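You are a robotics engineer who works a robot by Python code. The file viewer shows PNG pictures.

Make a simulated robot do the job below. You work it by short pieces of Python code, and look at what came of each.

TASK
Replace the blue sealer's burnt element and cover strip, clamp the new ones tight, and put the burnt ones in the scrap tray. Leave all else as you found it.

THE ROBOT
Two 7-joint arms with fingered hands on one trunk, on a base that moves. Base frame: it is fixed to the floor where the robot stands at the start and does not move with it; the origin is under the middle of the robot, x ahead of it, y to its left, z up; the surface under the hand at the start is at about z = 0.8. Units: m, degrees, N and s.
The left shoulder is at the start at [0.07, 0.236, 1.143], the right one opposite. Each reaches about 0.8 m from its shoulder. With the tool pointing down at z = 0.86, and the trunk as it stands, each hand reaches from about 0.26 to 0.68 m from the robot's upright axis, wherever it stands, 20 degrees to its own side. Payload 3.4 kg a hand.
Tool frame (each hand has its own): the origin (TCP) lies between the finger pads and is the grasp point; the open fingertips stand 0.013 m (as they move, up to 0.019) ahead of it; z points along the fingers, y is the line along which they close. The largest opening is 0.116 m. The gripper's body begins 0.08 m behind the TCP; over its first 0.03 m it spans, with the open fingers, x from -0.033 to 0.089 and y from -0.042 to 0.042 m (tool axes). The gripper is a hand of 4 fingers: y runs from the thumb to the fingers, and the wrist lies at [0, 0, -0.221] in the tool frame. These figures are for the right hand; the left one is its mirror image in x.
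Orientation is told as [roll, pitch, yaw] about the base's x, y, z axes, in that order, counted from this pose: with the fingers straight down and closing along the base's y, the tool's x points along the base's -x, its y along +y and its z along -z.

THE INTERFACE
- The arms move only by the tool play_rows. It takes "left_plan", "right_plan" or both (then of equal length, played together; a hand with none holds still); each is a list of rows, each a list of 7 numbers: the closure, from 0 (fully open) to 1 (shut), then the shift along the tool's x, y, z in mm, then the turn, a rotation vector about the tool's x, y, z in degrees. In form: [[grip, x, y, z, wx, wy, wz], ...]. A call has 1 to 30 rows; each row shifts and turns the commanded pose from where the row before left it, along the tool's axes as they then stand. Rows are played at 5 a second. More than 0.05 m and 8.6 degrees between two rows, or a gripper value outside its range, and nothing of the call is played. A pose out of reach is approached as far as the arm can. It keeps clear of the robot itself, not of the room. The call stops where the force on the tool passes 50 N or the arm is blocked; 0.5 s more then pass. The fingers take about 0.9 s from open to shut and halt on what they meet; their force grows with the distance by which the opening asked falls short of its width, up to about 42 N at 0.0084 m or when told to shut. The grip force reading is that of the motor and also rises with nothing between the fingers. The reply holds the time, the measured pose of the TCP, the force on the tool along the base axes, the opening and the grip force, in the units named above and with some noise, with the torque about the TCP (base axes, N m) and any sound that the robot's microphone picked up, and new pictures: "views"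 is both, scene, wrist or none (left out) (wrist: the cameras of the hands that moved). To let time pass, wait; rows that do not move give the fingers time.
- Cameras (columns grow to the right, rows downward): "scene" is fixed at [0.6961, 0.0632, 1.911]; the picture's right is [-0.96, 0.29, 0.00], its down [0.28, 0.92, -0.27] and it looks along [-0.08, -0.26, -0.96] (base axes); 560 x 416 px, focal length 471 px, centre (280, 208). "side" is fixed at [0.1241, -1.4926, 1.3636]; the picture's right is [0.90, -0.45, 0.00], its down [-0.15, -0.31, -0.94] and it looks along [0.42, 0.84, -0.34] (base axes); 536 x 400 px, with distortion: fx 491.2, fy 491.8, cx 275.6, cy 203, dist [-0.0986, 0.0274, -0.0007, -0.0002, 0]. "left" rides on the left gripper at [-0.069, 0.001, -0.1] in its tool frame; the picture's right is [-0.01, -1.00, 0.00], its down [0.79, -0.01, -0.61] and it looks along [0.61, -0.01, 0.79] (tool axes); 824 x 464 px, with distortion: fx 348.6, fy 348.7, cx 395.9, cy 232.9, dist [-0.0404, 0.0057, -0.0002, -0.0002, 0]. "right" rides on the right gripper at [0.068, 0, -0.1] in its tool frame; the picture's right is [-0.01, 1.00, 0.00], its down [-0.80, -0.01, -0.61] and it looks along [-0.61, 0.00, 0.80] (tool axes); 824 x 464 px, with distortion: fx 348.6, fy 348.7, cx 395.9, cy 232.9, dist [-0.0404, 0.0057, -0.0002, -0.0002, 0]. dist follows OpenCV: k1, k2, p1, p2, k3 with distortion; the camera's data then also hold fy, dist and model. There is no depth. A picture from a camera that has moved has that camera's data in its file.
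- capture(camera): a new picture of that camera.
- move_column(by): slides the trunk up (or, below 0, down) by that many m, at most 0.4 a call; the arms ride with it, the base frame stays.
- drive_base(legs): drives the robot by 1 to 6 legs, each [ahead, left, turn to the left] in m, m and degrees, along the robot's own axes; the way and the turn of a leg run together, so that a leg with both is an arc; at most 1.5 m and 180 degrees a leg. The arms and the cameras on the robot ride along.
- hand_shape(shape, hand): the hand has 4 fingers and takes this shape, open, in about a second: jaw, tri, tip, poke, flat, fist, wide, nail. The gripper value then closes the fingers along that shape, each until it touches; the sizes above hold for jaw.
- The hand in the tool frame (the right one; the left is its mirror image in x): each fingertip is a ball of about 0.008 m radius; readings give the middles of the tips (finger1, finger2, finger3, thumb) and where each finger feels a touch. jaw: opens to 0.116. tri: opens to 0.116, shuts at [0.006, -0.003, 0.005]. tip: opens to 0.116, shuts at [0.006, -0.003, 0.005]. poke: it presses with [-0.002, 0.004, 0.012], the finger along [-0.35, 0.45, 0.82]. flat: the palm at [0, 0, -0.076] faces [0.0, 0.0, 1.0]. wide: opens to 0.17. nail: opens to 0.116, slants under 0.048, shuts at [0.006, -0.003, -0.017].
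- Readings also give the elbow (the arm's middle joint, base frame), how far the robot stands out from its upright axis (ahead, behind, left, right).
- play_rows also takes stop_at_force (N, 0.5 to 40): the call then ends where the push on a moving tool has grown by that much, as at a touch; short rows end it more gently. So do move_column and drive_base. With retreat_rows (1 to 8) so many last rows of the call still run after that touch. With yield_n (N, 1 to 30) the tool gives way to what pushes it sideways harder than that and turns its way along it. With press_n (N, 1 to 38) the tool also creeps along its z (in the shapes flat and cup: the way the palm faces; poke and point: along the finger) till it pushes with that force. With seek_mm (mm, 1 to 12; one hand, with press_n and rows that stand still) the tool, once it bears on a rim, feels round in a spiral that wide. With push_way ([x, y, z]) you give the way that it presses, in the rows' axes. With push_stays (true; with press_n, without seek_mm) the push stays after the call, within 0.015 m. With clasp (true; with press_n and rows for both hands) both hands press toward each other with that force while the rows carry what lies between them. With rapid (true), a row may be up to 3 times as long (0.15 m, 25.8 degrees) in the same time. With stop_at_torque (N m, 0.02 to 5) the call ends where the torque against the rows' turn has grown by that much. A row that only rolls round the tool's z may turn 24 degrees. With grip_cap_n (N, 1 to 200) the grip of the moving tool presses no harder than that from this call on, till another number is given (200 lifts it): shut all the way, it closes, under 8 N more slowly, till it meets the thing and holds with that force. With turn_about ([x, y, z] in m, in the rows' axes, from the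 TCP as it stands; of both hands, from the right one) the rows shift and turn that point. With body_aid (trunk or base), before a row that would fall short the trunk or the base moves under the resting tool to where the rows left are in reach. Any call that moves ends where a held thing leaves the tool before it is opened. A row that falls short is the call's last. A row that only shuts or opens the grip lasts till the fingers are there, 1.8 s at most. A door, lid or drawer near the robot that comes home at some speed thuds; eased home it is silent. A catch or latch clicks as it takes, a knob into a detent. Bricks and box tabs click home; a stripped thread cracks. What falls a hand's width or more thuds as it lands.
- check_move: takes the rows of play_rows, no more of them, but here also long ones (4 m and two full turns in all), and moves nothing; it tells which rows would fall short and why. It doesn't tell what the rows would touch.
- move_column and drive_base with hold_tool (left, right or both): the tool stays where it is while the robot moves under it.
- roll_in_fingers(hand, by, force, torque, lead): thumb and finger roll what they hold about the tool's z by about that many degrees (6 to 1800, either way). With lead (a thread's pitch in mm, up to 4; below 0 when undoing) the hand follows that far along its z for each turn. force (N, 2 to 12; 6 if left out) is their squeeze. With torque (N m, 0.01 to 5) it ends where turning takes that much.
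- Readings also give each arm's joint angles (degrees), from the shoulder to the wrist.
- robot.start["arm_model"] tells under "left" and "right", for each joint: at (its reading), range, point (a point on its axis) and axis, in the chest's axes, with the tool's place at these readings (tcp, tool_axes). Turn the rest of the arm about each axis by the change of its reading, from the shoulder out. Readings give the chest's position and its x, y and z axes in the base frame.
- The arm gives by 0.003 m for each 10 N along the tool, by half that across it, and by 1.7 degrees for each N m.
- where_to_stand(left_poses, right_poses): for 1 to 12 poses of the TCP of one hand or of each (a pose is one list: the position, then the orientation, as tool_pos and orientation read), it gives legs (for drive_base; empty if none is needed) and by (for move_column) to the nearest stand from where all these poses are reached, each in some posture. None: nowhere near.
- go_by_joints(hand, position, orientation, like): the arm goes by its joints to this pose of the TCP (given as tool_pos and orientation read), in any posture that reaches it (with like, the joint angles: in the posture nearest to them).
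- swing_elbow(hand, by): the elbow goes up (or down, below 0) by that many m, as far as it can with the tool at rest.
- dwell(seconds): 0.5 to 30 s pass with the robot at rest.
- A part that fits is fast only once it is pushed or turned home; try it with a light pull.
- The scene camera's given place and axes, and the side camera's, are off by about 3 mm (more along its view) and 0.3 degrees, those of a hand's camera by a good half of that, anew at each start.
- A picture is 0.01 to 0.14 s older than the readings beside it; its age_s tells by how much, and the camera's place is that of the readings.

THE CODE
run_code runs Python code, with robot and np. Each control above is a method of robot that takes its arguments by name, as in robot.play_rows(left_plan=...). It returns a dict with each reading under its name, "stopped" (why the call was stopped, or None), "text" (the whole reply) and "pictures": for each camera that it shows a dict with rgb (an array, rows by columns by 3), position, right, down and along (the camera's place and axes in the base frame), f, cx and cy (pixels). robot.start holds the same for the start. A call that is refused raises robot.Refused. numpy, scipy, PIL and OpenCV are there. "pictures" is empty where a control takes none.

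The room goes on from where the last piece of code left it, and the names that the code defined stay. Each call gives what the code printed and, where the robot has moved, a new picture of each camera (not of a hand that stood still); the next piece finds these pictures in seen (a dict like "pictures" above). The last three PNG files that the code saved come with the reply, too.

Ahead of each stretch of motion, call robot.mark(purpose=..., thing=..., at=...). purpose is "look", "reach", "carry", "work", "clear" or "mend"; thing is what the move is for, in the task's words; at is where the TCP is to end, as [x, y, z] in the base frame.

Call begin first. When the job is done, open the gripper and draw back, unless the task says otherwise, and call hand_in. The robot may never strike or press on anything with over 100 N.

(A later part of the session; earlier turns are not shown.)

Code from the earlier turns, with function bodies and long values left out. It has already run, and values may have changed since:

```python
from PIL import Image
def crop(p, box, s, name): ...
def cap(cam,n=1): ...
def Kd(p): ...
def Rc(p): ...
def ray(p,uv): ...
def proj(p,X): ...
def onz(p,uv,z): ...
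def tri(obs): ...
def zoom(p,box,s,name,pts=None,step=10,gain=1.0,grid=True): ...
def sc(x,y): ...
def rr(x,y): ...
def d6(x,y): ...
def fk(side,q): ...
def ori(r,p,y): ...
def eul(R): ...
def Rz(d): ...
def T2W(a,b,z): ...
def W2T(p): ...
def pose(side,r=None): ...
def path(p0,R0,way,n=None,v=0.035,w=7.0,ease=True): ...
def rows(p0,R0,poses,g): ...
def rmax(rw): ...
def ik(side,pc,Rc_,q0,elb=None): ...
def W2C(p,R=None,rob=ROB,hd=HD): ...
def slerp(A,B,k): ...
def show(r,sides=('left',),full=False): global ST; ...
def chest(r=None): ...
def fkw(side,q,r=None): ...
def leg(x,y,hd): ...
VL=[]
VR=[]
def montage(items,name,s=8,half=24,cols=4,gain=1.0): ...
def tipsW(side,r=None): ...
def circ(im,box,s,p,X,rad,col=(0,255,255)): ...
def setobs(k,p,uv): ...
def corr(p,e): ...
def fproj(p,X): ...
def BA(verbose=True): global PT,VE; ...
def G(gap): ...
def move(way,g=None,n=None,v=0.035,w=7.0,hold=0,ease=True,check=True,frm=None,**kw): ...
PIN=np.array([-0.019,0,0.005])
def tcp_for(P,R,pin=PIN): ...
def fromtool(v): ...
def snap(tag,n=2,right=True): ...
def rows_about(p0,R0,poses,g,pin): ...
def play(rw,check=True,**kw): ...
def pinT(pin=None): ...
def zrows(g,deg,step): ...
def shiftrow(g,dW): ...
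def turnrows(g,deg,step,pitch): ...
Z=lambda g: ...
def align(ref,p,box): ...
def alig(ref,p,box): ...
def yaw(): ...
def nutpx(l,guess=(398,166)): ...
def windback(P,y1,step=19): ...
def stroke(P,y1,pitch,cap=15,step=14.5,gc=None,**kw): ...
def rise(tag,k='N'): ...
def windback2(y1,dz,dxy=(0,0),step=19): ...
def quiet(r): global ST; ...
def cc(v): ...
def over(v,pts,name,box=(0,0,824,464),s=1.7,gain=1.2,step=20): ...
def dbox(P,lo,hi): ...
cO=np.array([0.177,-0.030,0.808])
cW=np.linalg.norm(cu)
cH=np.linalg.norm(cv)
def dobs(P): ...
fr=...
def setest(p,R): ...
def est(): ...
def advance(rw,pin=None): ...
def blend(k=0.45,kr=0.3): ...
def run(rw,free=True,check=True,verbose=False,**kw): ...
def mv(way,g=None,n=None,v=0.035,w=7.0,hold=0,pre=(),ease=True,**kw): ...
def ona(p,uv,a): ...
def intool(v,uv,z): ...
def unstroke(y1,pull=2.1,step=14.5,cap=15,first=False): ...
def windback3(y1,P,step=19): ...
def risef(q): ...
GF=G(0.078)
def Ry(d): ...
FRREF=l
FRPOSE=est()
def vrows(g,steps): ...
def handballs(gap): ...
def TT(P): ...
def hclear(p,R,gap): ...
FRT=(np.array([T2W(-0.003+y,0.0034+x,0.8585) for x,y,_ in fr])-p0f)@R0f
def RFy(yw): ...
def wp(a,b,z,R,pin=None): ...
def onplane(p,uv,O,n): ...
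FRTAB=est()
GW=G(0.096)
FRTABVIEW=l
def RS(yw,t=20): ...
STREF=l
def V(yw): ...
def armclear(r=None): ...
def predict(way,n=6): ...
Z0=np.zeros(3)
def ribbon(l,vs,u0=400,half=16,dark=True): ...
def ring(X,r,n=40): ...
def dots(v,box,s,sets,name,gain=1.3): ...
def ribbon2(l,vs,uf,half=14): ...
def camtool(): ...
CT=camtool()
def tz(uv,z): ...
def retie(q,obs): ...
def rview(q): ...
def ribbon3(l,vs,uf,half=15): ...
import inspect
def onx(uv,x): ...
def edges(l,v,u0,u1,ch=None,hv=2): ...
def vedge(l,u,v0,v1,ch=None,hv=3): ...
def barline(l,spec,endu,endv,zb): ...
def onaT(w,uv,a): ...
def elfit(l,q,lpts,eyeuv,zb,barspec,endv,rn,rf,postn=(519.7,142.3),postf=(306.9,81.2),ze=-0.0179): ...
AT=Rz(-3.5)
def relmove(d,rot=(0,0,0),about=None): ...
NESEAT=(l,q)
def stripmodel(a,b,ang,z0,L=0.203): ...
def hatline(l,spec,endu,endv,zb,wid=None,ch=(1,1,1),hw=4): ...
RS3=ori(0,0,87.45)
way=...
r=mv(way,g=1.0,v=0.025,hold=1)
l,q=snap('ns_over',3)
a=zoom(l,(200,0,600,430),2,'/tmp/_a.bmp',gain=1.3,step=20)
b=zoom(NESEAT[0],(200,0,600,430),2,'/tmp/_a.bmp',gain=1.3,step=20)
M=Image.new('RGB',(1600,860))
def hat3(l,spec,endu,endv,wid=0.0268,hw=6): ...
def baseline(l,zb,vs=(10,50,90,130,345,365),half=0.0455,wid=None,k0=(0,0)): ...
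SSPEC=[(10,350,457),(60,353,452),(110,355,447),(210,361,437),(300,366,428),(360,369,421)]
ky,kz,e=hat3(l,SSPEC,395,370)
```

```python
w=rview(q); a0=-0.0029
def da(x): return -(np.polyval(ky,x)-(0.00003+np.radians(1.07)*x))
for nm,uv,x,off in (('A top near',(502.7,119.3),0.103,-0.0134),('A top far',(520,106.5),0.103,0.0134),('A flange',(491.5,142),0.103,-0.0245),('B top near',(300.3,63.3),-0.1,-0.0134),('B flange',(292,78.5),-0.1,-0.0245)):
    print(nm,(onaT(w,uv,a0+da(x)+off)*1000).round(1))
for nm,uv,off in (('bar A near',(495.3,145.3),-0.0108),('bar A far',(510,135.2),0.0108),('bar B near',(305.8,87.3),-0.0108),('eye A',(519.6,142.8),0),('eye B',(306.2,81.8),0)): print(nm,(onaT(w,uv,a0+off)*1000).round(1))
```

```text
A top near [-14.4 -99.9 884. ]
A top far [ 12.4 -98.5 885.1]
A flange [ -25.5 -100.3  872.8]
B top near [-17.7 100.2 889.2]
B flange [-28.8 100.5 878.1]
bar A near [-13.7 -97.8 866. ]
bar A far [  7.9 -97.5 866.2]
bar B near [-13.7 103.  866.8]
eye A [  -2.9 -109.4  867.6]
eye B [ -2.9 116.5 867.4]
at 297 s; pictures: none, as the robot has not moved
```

```python
tg=relmove((-0.2,2.2,-5.0),(-1.2,0,-0.95),about=(0.002,0,0.012))
r=mv([tg],g=1.0,n=3,hold=1,free=False)
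l,q=snap('ns_over2',3)
ky,kz,e=hat3(l,SSPEC,395,370)
kb,zb=baseline(l,0.027,vs=(10,50,90,130,370,385))
zoom(q,(280,40,560,180),5.5,'/tmp/b.png',gain=1.4)
```

```text
t 298.5 None pin [ -1.2  27.1 879.4] [0.2, 1.1, 86.6] F [0.1, 0.0, 0.4] Tq [-0.02, 0.02, -0.02] gf 12.6 q4 135.2 []
hat y0 -0.20 ang 0.13 z0 2.30 pitch 1.13 end 103.3 [0.9 1.2 1.5 2.6 3.3 3.9]
base z 27.00 y0 0.38 ang 0.21 [96.4 96.3 96.  95.8 93.1 92.8] [0.15 0.18 0.27 0.3  0.93 0.94]
at 298 s; pictures: scene, left, side, b.png
```

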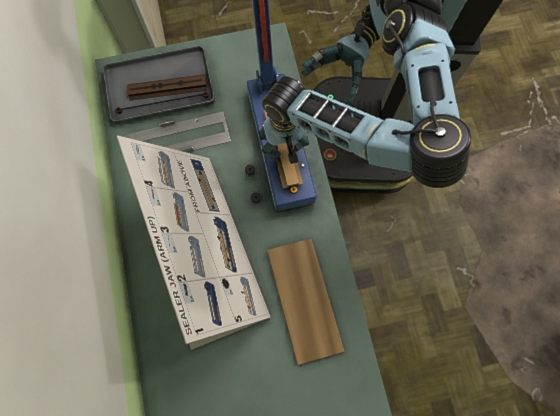

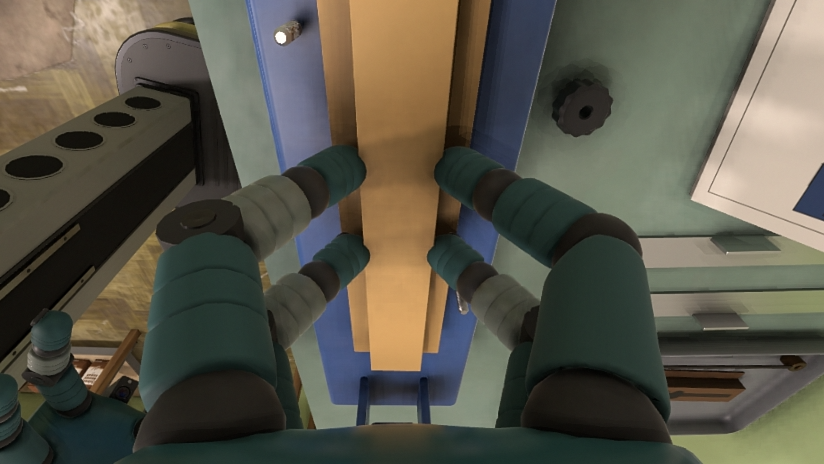

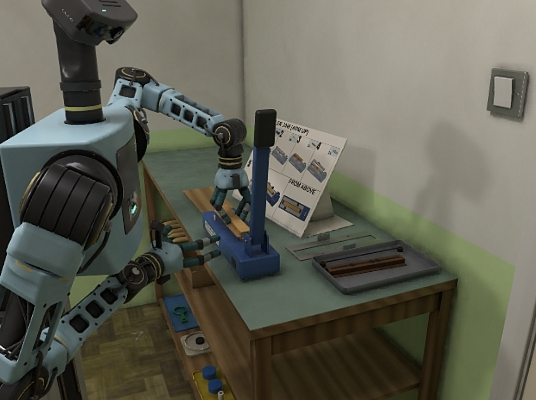

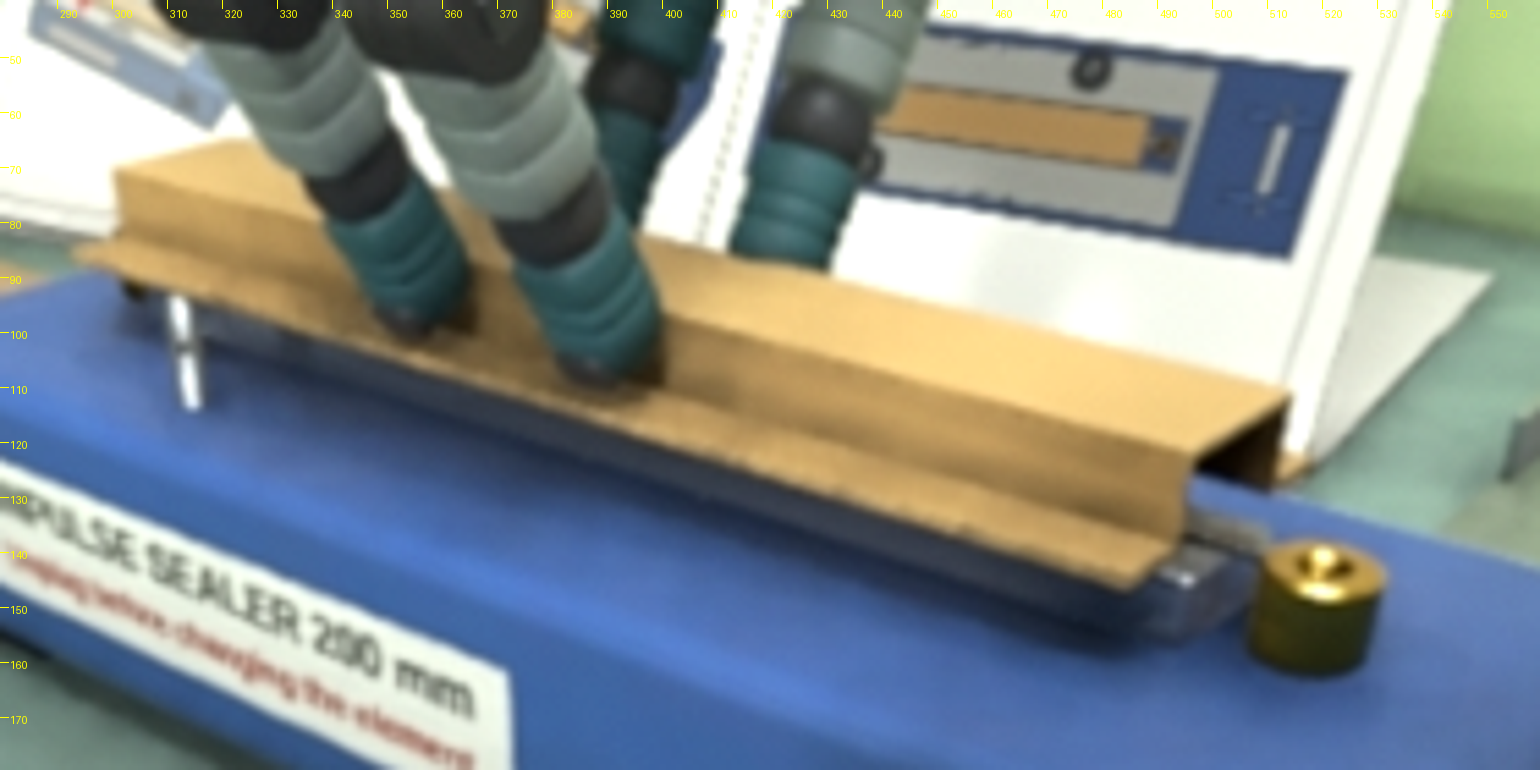

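```python
w=rview(q)
A_=onaT(w,(495,122.5),a0+0.0005-0.0134); B_=onaT(w,(300.6,71),a0+0.0003-0.0134); print(A_*1000,B_*1000)
db=((-0.0977+0.1030)/2-(A_[1]+B_[1])/2)*1000; print(db)
p,R=est(); rw=vrows(1.0,[-1.0,-1.5,-1.5,-2,-2,-2,-1,-1,-1,-1])
rw[0][1:4]=list(np.array(rw[0][1:4])+R.T@(AT@np.array([-0.45,float(np.clip(db,-1.5,1.5)),0])))
r=run(rw,stop_at_force=2.0,free=False,check=False)
print(r['left_fingertips'],r.get('left_touch'))
l,q=snap('ns_down',3)
ky,kz,e=hat3(l,SSPEC,395,370)
kb,zb=baseline(l,0.0155,vs=(10,50,90,130,370,385))
zoom(q,(280,40,560,180),5.5,'/tmp/b.png',gain=1.4)
```

```text
[-15.8    -95.8602 881.3023] [-16.     104.1879 881.6738]
-1.513868710237634
t 301.2 stopped in row 10 (left hand): the force on the tool changed by as much as was asked; the commanded pose now lies on the row's line, as far along as the tool got pin [ -1.7  24.4 866.7] [0.3, 1.0, 86.6] F [-0.1, 0.1, -0.6] Tq [0.01, 0.04, -0.02] gf 11.7 q4 135.0 []
[[-0.0186, 0.0194, 0.0032], [0.0188, 0.0195, 0.0048], [0.0183, -0.0196, 0.0034], [-0.0194, -0.0196, 0.0032]] [[-0.0188, 0.0126, 0.0033], [0.0197, 0.0133, 0.0044], [0.0189, -0.0142, 0.004], [-0.019, -0.0141, 0.0031]]
hat y0 -0.06 ang -0.16 z0 2.20 pitch 1.03 end 103.2 [1.1 1.2 1.5 2.  3.5 3.6]
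base z 15.50 y0 -0.23 ang 0.22 [96.7 96.4 96.2 96.1 93.3 93. ] [-0.48 -0.42 -0.36 -0.38  0.28  0.27]
at 301 s; pictures: scene, left, side, b.png
```

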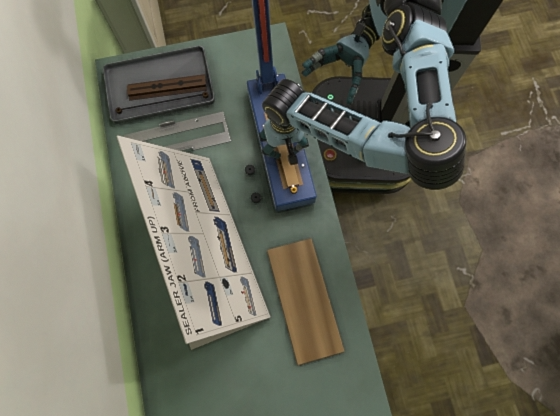

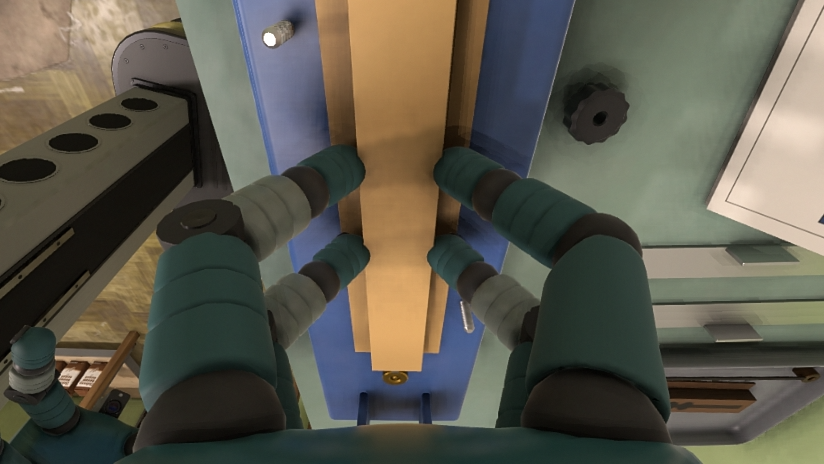

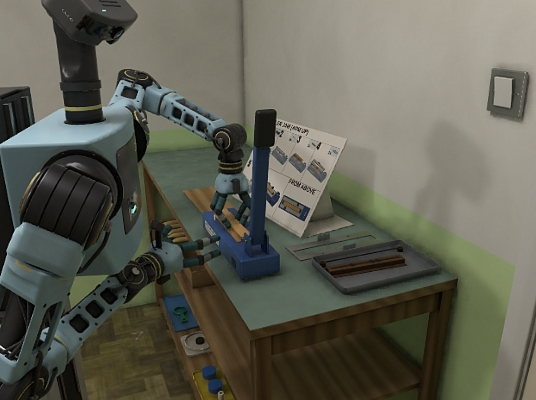

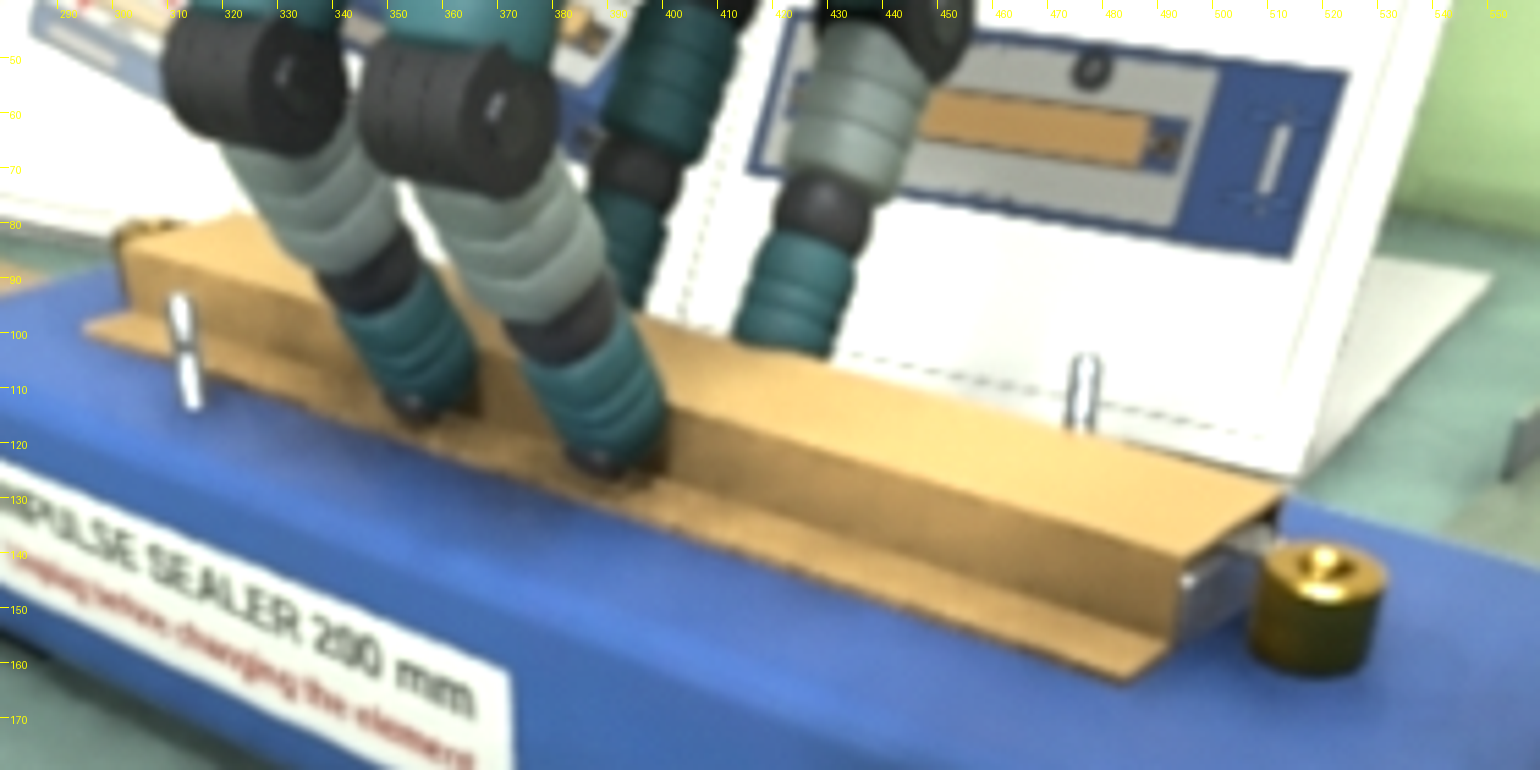

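```python
w=rview(q)
print(onaT(w,(494.6,141),a0-0.0134)*1000,onaT(w,(301.5,84.5),a0-0.0134)*1000,onaT(w,(484,163.5),a0-0.0245)*1000,onaT(w,(294.5,99),a0-0.0245)*1000)
print([(i,v['tag']) for i,v in enumerate(VL) if v['tag'].startswith('fr')])
oq=[v for v in VR if v['tag']=='st_pre'][-1]
zoom(oq,(280,40,560,180),5.5,'/tmp/a.png',gain=1.4)
def pic(v): return v[0] if isinstance(v,(tuple,list)) else v
fu=[v for v in VL if v['tag']=='fr_up'][-1]
M=Image.new('RGB',(1648,928))
for i,v in enumerate([pic(FRREF),fu,[v for v in VL if v['tag'].startswith('fr')][-2],pic(FRTABVIEW)]): M.paste(Image.fromarray(v['rgb']),((i%2)*824,(i//2)*464)); print(v['tag'],W2T(v['pose'][0]).round(4),eul(v['pose'][1]).round(1),np.round(np.array(v['tips'])*1000,1).tolist())
M.save('/tmp/b.png')
print(FRTAB,FRPOSE,GW,GF)
for v in VL:
    if v['tag'].startswith('fr'): print(v['tag'],W2T(v['pose'][0]).round(4),eul(v['pose'][1]).round(1),np.round(np.array(v['tips'])*1000,1).tolist())
```

```text
[-16.3    -97.9211 869.8169] [-16.3    105.7818 869.4005] [-27.4    -98.5089 858.2924] [-27.4    104.5934 858.6374]
[(36, 'fr_pre'), (37, 'fr_at'), (38, 'fr_grip'), (39, 'fr_up'), (40, 'fr_at2'), (41, 'fr_grip2'), (42, 'fr_grip3'), (43, 'fr_up'), (44, 'fr_hover'), (45, 'fr_down'), (46, 'fr_left')]
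fr_grip3 [ 0.0007 -0.0137  0.8814] [-0.2 14.7 94.2] [[-18.8, 50.2, 4.5], [18.5, 5.2, 3.8], [19.3, -4.2, 5.2], [-18.2, -47.3, 4.8]]
fr_up [ 0.0005 -0.0149  0.917 ] [-0.2 14.8 94.3] [[-18.8, 50.2, 4.5], [18.5, 5.2, 3.8], [19.3, -4.2, 5.2], [-18.7, -45.7, 3.9]]
fr_down [ 0.2673 -0.1009  0.8246] [   0.4   15.  -175.3] [[-18.8, 50.2, 4.5], [18.5, 5.2, 3.8], [19.3, -4.2, 5.2], [-18.7, -45.7, 3.9]]
fr_left [ 0.2666 -0.1007  0.852 ] [   0.3   15.  -175.3] [[-19.0, 56.3, 4.7], [18.5, 56.1, 4.1], [18.5, -56.2, 4.4], [-17.9, -55.2, 5.0]]
(array([ 0.8214, -0.4792,  0.8245]), array([[ 0.9627,  0.0794,  0.2586],
       [ 0.0775, -0.9968,  0.0176],
       [ 0.2592,  0.0031, -0.9658]])) (array([ 0.5602, -0.3767,  0.8814]), array([[ 0.0737, -0.997 ,  0.0218],
       [-0.9638, -0.0769, -0.2554],
       [ 0.2563, -0.0022, -0.9666]])) 0.17026793431287812 0.3258426966292135
fr_pre [-0.0009 -0.0146  0.9079] [-0.3 -0.1 94.3] [[-18.7, 55.9, 5.4], [18.8, 58.1, 4.2], [18.9, -58.5, 5.5], [-17.7, -58.7, 5.1]]
fr_at [-0.0006 -0.0133  0.8746] [ 0.1 -0.1 94.4] [[-19.3, 57.9, 4.9], [18.8, 58.1, 4.2], [18.9, -58.5, 5.5], [-17.7, -58.7, 5.1]]
fr_grip [-0.0004 -0.0134  0.8742] [ 0.1 -0.1 94.4] [[-19.1, 48.6, 5.4], [19.0, 29.4, 3.6], [18.4, -30.4, 5.0], [-18.6, -49.0, 3.7]]
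fr_up [ 0.0005 -0.0145  0.8901] [ 0.1 -0.1 94.4] [[-18.9, 47.2, 5.2], [19.1, 45.6, 4.5], [18.9, -47.7, 4.8], [-18.2, -46.9, 5.0]]
fr_at2 [-0.0002 -0.0138  0.8817] [-0.2 14.9 94.4] [[-19.0, 57.4, 5.2], [19.5, 57.4, 4.5], [19.2, -57.4, 5.0], [-17.7, -58.6, 5.7]]
fr_grip2 [-0.0003 -0.0138  0.8817] [-0.2 14.8 94.4] [[-19.5, 52.3, 4.8], [18.8, 32.9, 4.7], [18.8, -31.4, 5.0], [-18.3, -52.4, 4.7]]
fr_grip3 [ 0.0007 -0.0137  0.8814] [-0.2 14.7 94.2] [[-18.8, 50.2, 4.5], [18.5, 5.2, 3.8], [19.3, -4.2, 5.2], [-18.2, -47.3, 4.8]]
fr_up [ 0.0005 -0.0149  0.917 ] [-0.2 14.8 94.3] [[-18.8, 50.2, 4.5], [18.5, 5.2, 3.8], [19.3, -4.2, 5.2], [-18.7, -45.7, 3.9]]
fr_hover [ 0.2663 -0.0949  0.8651] [   0.3   15.1 -175.3] [[-18.8, 50.2, 4.5], [18.5, 5.2, 3.8], [19.3, -4.2, 5.2], [-18.7, -45.7, 3.9]]
fr_down [ 0.2673 -0.1009  0.8246] [   0.4   15.  -175.3] [[-18.8, 50.2, 4.5], [18.5, 5.2, 3.8], [19.3, -4.2, 5.2], [-18.7, -45.7, 3.9]]
fr_left [ 0.2666 -0.1007  0.852 ] [   0.3   15.  -175.3] [[-19.0, 56.3, 4.7], [18.5, 56.1, 4.1], [18.5, -56.2, 4.4], [-17.9, -55.2, 5.0]]
at 301 s; pictures: a.png, b.png
```

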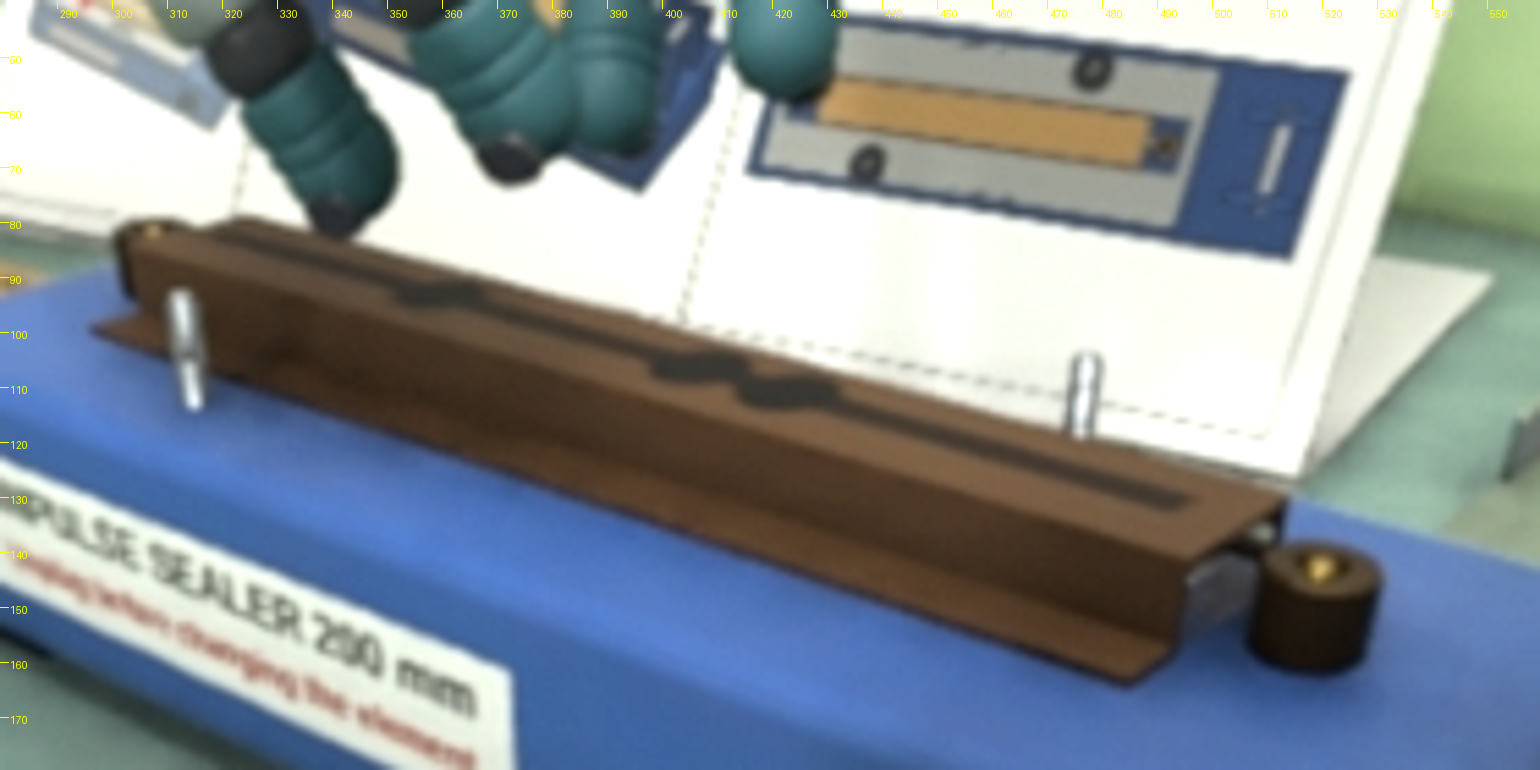

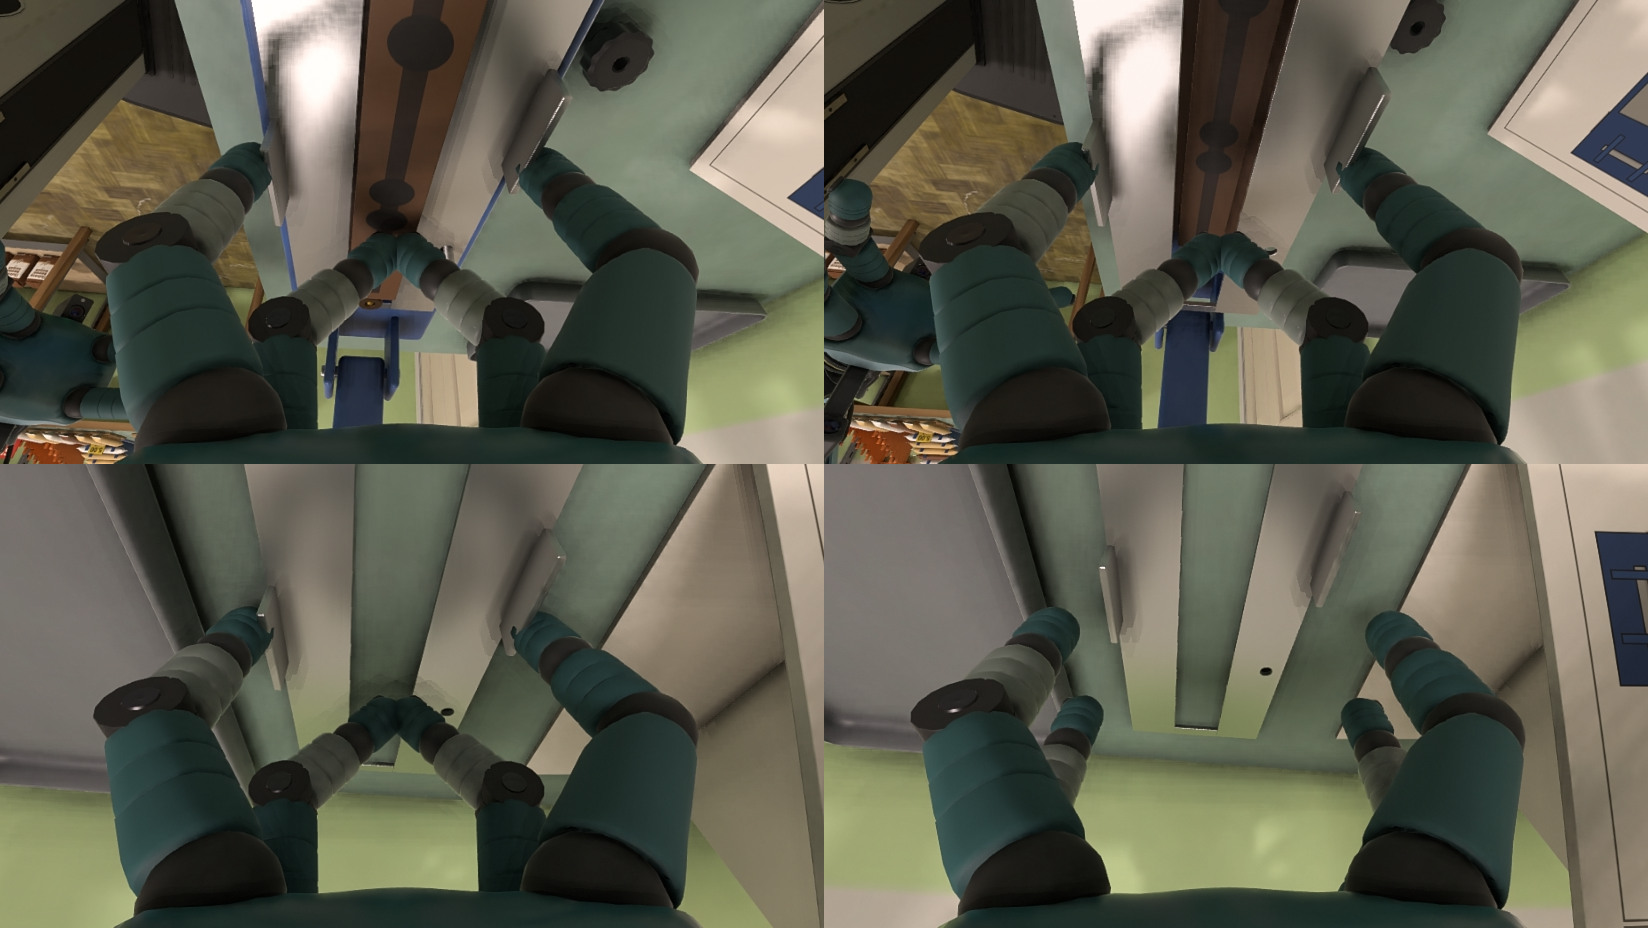

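```python
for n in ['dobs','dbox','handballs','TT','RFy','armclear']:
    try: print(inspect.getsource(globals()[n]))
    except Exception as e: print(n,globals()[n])
print(type(fr),np.shape(fr),np.shape(FRT),cO,cW,cH)
print(np.array(FRT).min(0),np.array(FRT).max(0))
```

```text
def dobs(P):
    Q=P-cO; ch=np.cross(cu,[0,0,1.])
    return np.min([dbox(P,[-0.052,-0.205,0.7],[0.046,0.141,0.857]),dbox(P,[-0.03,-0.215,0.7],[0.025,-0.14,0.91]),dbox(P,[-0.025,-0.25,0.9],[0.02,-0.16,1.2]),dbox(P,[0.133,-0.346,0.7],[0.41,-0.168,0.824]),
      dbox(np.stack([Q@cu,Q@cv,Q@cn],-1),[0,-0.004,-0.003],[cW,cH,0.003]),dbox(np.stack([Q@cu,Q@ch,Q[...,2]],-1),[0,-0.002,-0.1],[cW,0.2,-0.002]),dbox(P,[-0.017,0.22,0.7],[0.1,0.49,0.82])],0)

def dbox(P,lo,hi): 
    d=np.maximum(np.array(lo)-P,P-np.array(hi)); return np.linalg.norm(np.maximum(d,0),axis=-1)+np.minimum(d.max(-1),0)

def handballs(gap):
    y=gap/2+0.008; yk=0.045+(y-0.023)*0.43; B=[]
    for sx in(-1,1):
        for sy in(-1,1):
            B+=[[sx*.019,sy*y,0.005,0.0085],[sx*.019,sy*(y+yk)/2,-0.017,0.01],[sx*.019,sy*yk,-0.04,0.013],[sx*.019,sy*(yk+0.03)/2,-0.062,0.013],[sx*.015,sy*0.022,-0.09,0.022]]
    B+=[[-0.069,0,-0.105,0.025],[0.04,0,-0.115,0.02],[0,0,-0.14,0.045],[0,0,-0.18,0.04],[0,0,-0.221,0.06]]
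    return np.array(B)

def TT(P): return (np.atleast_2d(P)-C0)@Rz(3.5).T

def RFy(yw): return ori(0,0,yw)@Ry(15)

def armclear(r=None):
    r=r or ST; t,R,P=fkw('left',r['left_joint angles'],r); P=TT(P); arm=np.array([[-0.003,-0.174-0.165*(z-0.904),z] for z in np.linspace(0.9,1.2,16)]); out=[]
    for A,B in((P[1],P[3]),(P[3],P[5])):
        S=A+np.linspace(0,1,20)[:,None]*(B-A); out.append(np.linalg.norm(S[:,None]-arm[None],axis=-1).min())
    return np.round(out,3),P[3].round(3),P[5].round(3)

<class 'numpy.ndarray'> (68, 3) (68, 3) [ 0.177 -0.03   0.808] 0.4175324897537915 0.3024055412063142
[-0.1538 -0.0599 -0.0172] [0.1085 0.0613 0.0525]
at 301 s; pictures: none, as the robot has not moved
```

```python
p,R=est(); pT=W2T(p); print(pT)
def Rt_(yw,t): return ori(0,0,yw)@Ry(t)
pv,Rv=FRTABVIEW[0]['pose'] if isinstance(FRTABVIEW,(tuple,list)) else FRTABVIEW['pose']
RP=RFy(184.5); PFH=W2T(pv+Rv@PIN); print(PFH)
way=[(p+[0,0,0.014],R),wp(0.03,0.0,0.905,Rt_(105,5)),wp(0.11,-0.045,0.908,Rt_(145,11)),wp(0.185,-0.095,0.89,Rt_(175,15)),wp(0.232,-0.104,0.865,RP),wp(PFH[0],PFH[1],0.843,RP)]
ps=path(p,R,way,v=0.03,w=7); gp=np.interp(np.linspace(0,1,len(ps)+1)[1:],[0,0.1,0.8,1],[0.04,0.04,0.096,0.096])
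print(len(ps)); print([round(hclear(a,b,g)*1000) for (a,b),g in zip(ps,gp)])
print(predict(way,10))
print(robot.check_move(left_plan=rows(p,R,ps,0.5))['text'])
```

```text
[-0.0016  0.0055  0.872 ]
[ 0.2498 -0.1032  0.8423]
19
[18, 27, 35, 39, 40, 41, 42, 42, 44, 51, 46, 35, 25, 16, 10, 10, 8, 11, 11]
(array([  54.,   41.,  -46.,   78., -131.,   90.,  136.]), (array([0.25 , 0.191]), array([-0.044,  0.062,  1.027]), array([ 0.207, -0.107,  1.067])))
every row is in reach
left fingertips at the last pose, as now bent (base frame): [[0.805, -0.5, 0.844], [0.841, -0.497, 0.854], [0.839, -0.459, 0.854], [0.802, -0.462, 0.845]]
at 301 s; pictures: scene, side
```

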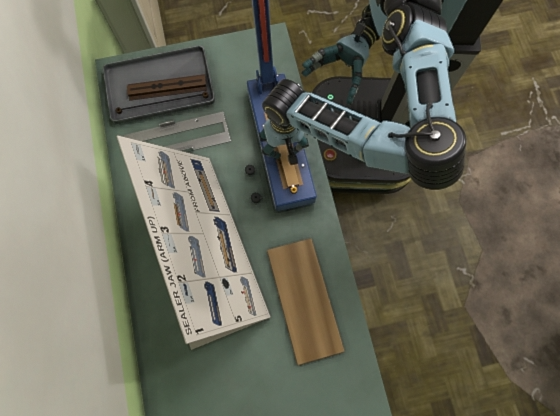

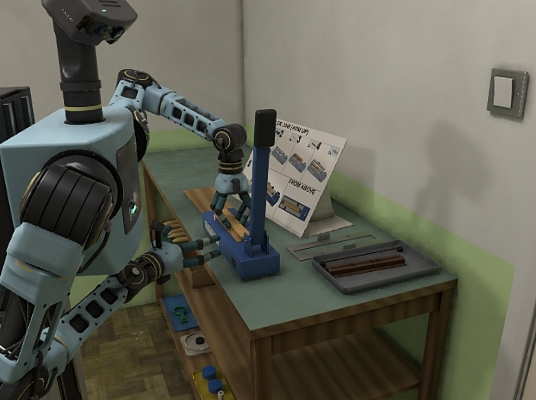

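```python
G40=G(0.040); G96=G(0.096)
robot.mark(purpose='clear',thing='new cover strip',at=[float(x) for x in p+[0,0,0.014]])
r=run([Z(G40)]+vrows(G40,[1.0,4,9]),free=False,check=False)
robot.mark(purpose='reach',thing='clamp frame',at=[float(x) for x in FRTAB[0]])
r=mv(way[1:],g=([0,0.55,0.9,1],[G40,G(0.055),G96,G96]),v=0.03,w=7,hold=1)
l,q=snap('fr2_pre',3)
def pic(v): return v[0] if isinstance(v,(tuple,list)) else v
M=Image.new('RGB',(1648,928)); M.paste(Image.fromarray(l['rgb']),(0,0)); M.paste(Image.fromarray(pic(FRTABVIEW)['rgb']),(824,0)); M.paste(Image.fromarray(q['rgb']),(0,464)); M.save('/tmp/a.png')
print(align(pic(FRTABVIEW),l,(290,0,520,140))[:,2],align(pic(FRTABVIEW),l,(300,180,500,290))[:,2])
```

```text
t 303.1 None pin [ -1.6  24.7 880.4] [0.2, 1.0, 86.6] F [0.2, 0.1, -0.4] Tq [0.0, 0.0, 0.01] gf 0.0 q4 135.5 []
t 307.1 None pin [ 249.3 -105.2  844.2] [-0.1, 14.9, -175.5] F [-0.4, -0.4, 0.3] Tq [0.01, 0.0, -0.03] gf 0.0 q4 78.0 []
   meas-est mm [-0.5 -2.   1.2] deg [0.09 0.11 0.03]
[ 5.4945 -2.4515] [ 4.2434 -1.4292]
at 307 s; pictures: scene, left, side, a.png
```

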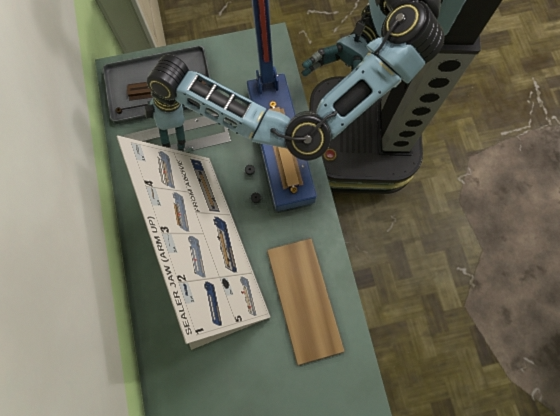

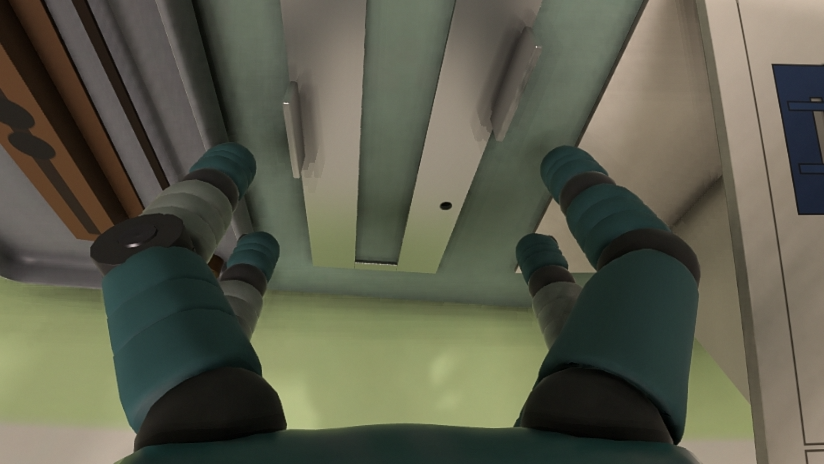

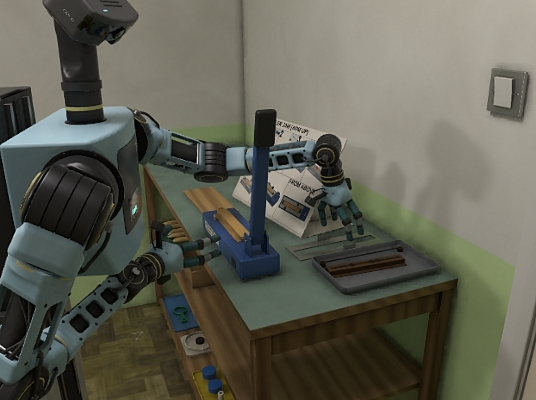

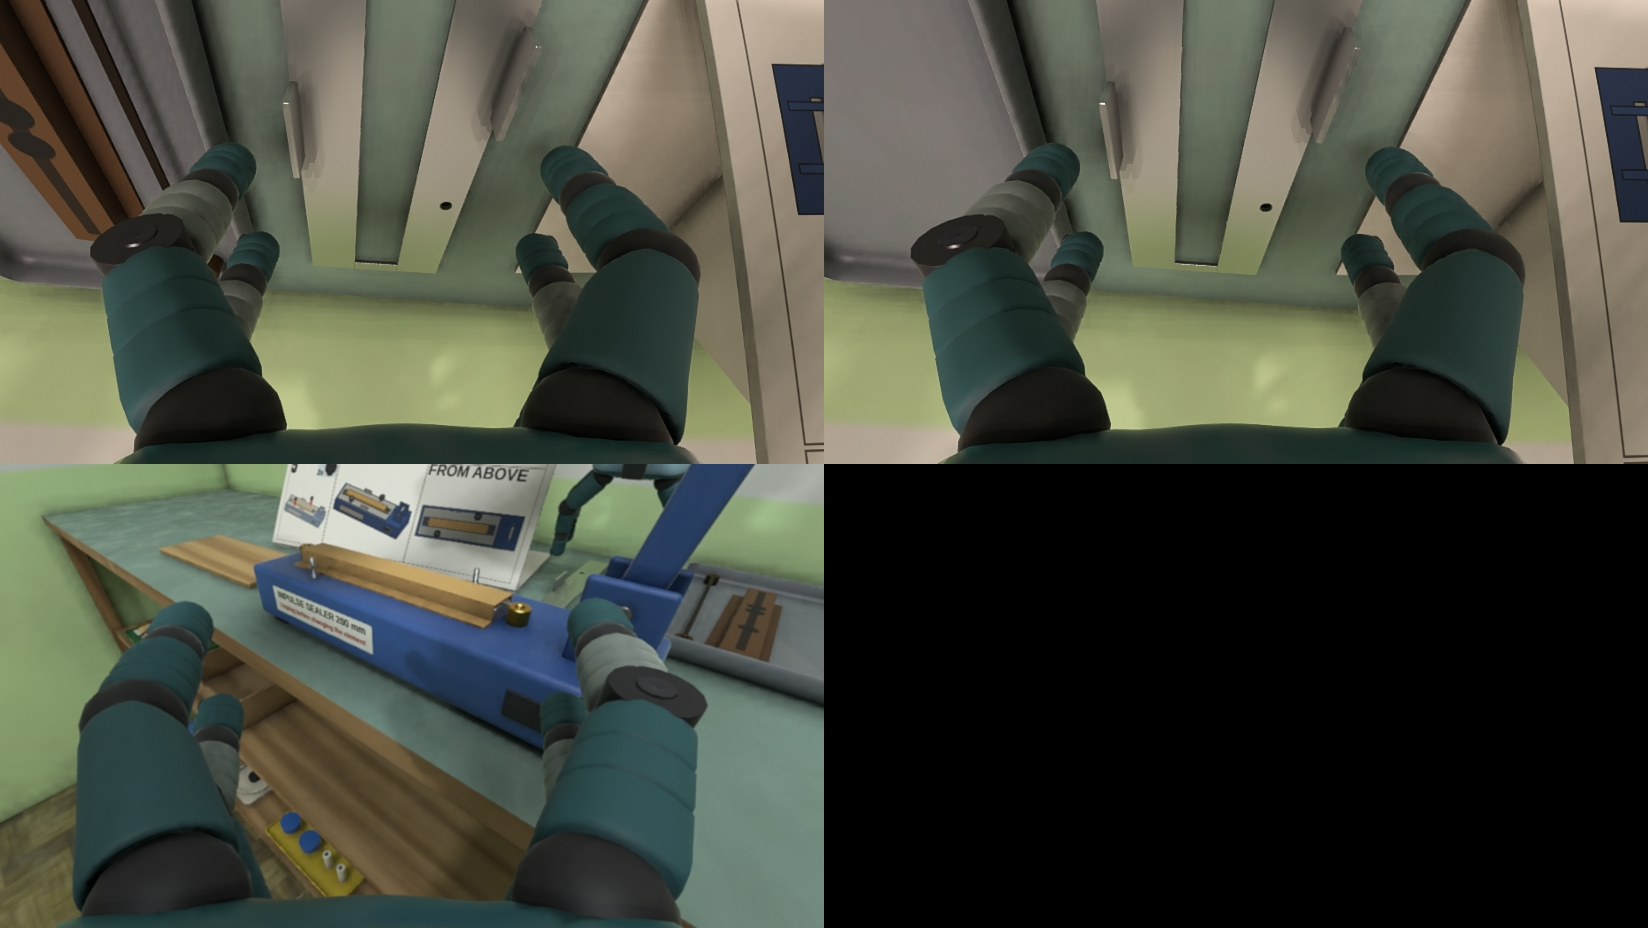

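```python
t1=relmove((0.4,2.0,-8)); t2=relmove((1.0,2.0,-29.0))
r=mv([t1,t2],g=G96,v=0.008,stop_at_force=3,grip_cap_n=25,free=False)
l,q=snap('fr2_at',3)
fd=[v for v in VL if v['tag']=='fr_down'][-1]
M=Image.new('RGB',(1648,928)); M.paste(Image.fromarray(l['rgb']),(0,0)); M.paste(Image.fromarray(fd['rgb']),(824,0)); M.paste(Image.fromarray(((l['rgb']*0.5+fd['rgb']*0.5)*1.3).clip(0,255).astype(np.uint8)),(0,464)); M.save('/tmp/a.png')
print(align(fd,l,(300,0,490,140))[:,2],align(fd,l,(490,50,580,140))[:,2],align(fd,l,(262,110,300,150))[:,2])
```

```text
t 308.8 None pin [ 250.6 -101.8  813.4] [-0.1, 15.0, -175.6] F [-0.4, -0.9, 0.6] Tq [-0.01, 0.01, -0.03] gf 0.0 q4 75.8 []
[-0.1309 -2.2364] [ 0.4178 -1.4611] [ 0.3235 -1.0689]
at 309 s; pictures: scene, left, side, a.png
```

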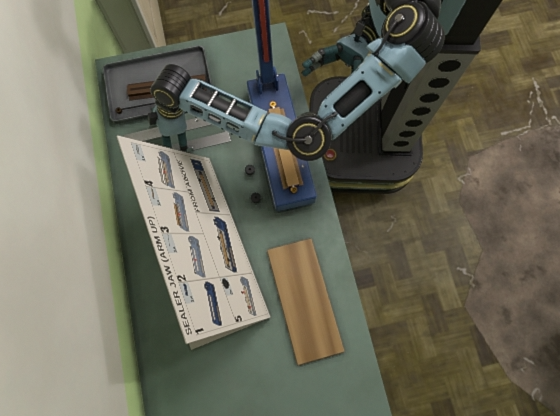

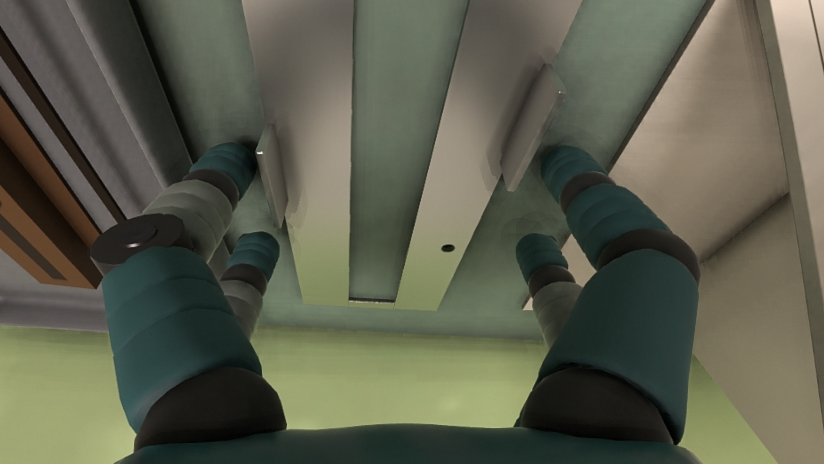

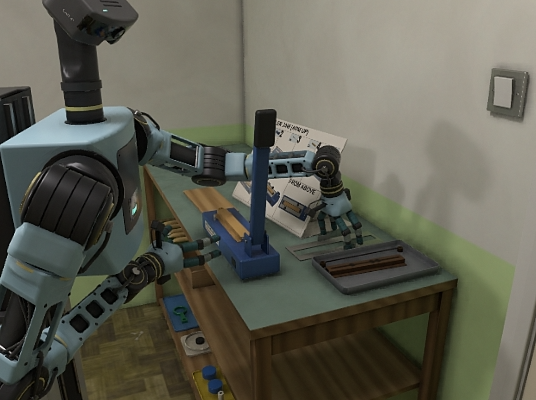

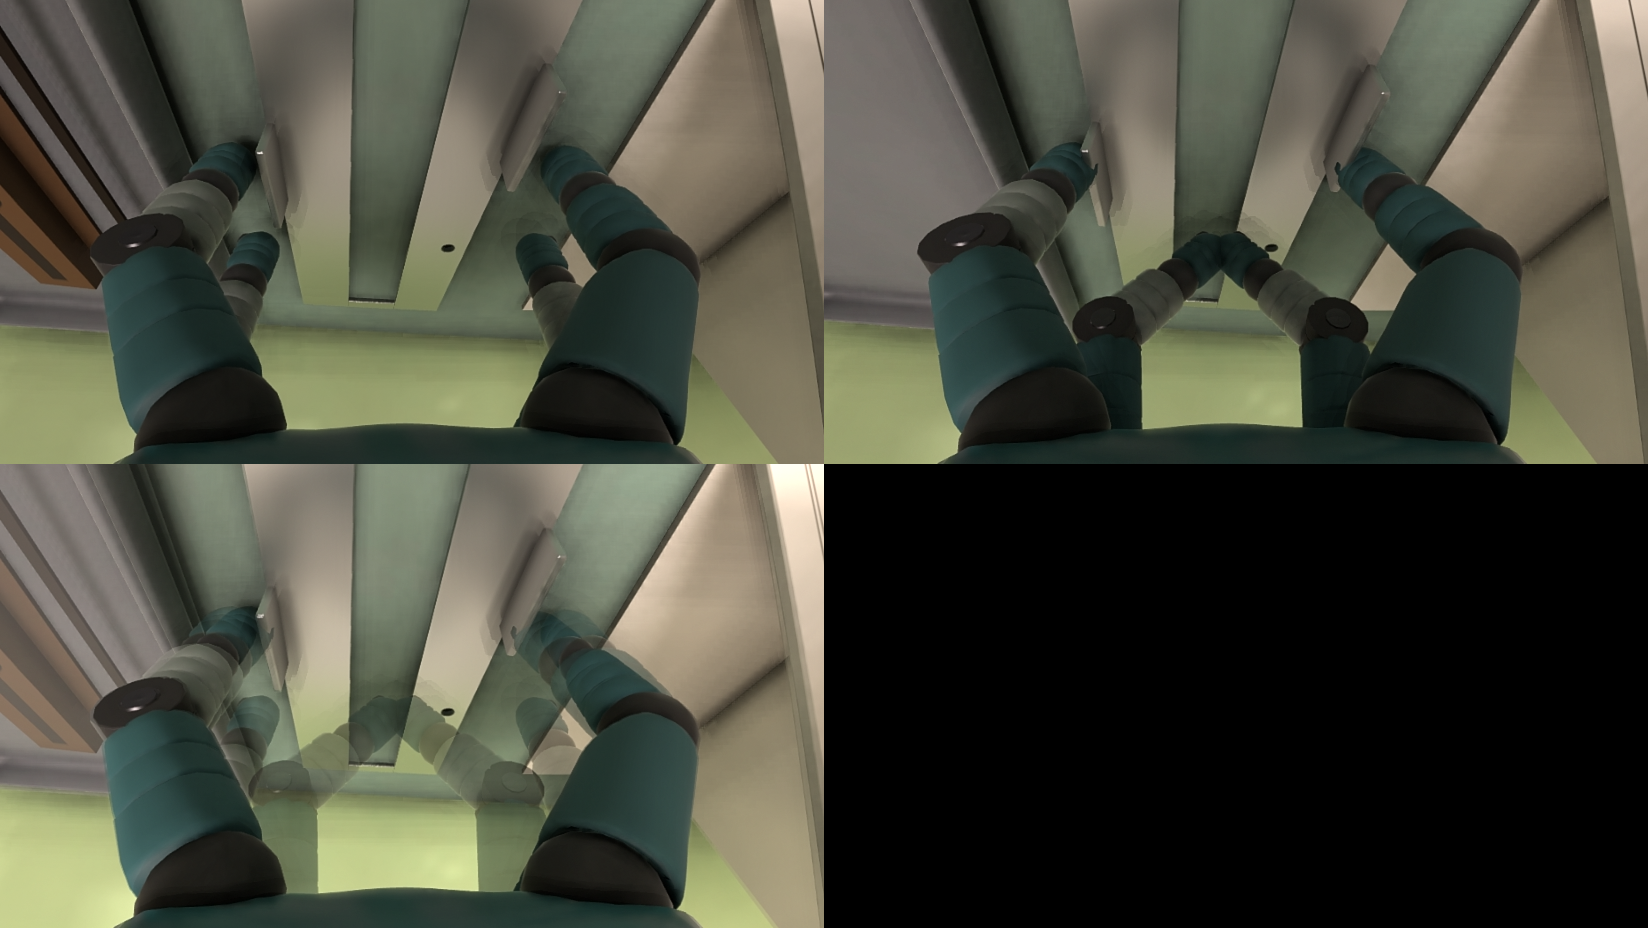

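```python
r=run([Z(1.0)]*6,grip_cap_n=25,check=False,free=False)
print(r['left_fingertips'],r.get('left_touch'))
if r['left_grasp_force']<22:
    r=run([Z(1.0)]*3,check=False,free=False); print(r['left_fingertips'],r.get('left_touch'))
l0,q0=snap('fr2_grip',2)
if r['left_grasp_force']>=22:
    robot.mark(purpose='carry',thing='clamp frame',at=[float(x) for x in FRPOSE[0]])
    r=run(vrows(1.0,[2,4,6])+[Z(1.0)]*2,check=False); print(r['left_fingertips'],r.get('left_touch'))
l,q=snap('fr2_up',3)
fu=[v for v in VL if v['tag']=='fr_hover'][-1]
M=Image.new('RGB',(1648,928)); M.paste(Image.fromarray(l['rgb']),(0,0)); M.paste(Image.fromarray(fu['rgb']),(824,0)); M.paste(Image.fromarray(l0['rgb']),(0,464)); M.paste(Image.fromarray(((l['rgb']*0.5+fu['rgb']*0.5)*1.3).clip(0,255).astype(np.uint8)),(824,464)); M.save('/tmp/a.png')
```

```text
t 311.2 None pin [ 250.7 -101.7  813.5] [-0.1, 15.0, -175.6] F [0.1, -0.04, 0.01] Tq [0.02, -0.01, 0.02] gf 0.0 q4 75.8 []
[[-0.0188, 0.0569, 0.0051], [0.0184, 0.0283, 0.0044], [0.019, -0.0341, 0.0048], [-0.0189, -0.0491, 0.0057]] None
t 312.7 None pin [ 250.6 -101.7  813.5] [-0.1, 15.0, -175.6] F [-0.14, 0.01, -0.04] Tq [-0.01, -0.01, -0.02] gf 0.6 q4 75.8 []
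[[-0.019, 0.0586, 0.0051], [0.02, 0.0045, 0.0049], [0.0189, -0.0098, 0.0043], [-0.0189, -0.0491, 0.0057]] None
at 313 s; pictures: scene, left, side, a.png
```

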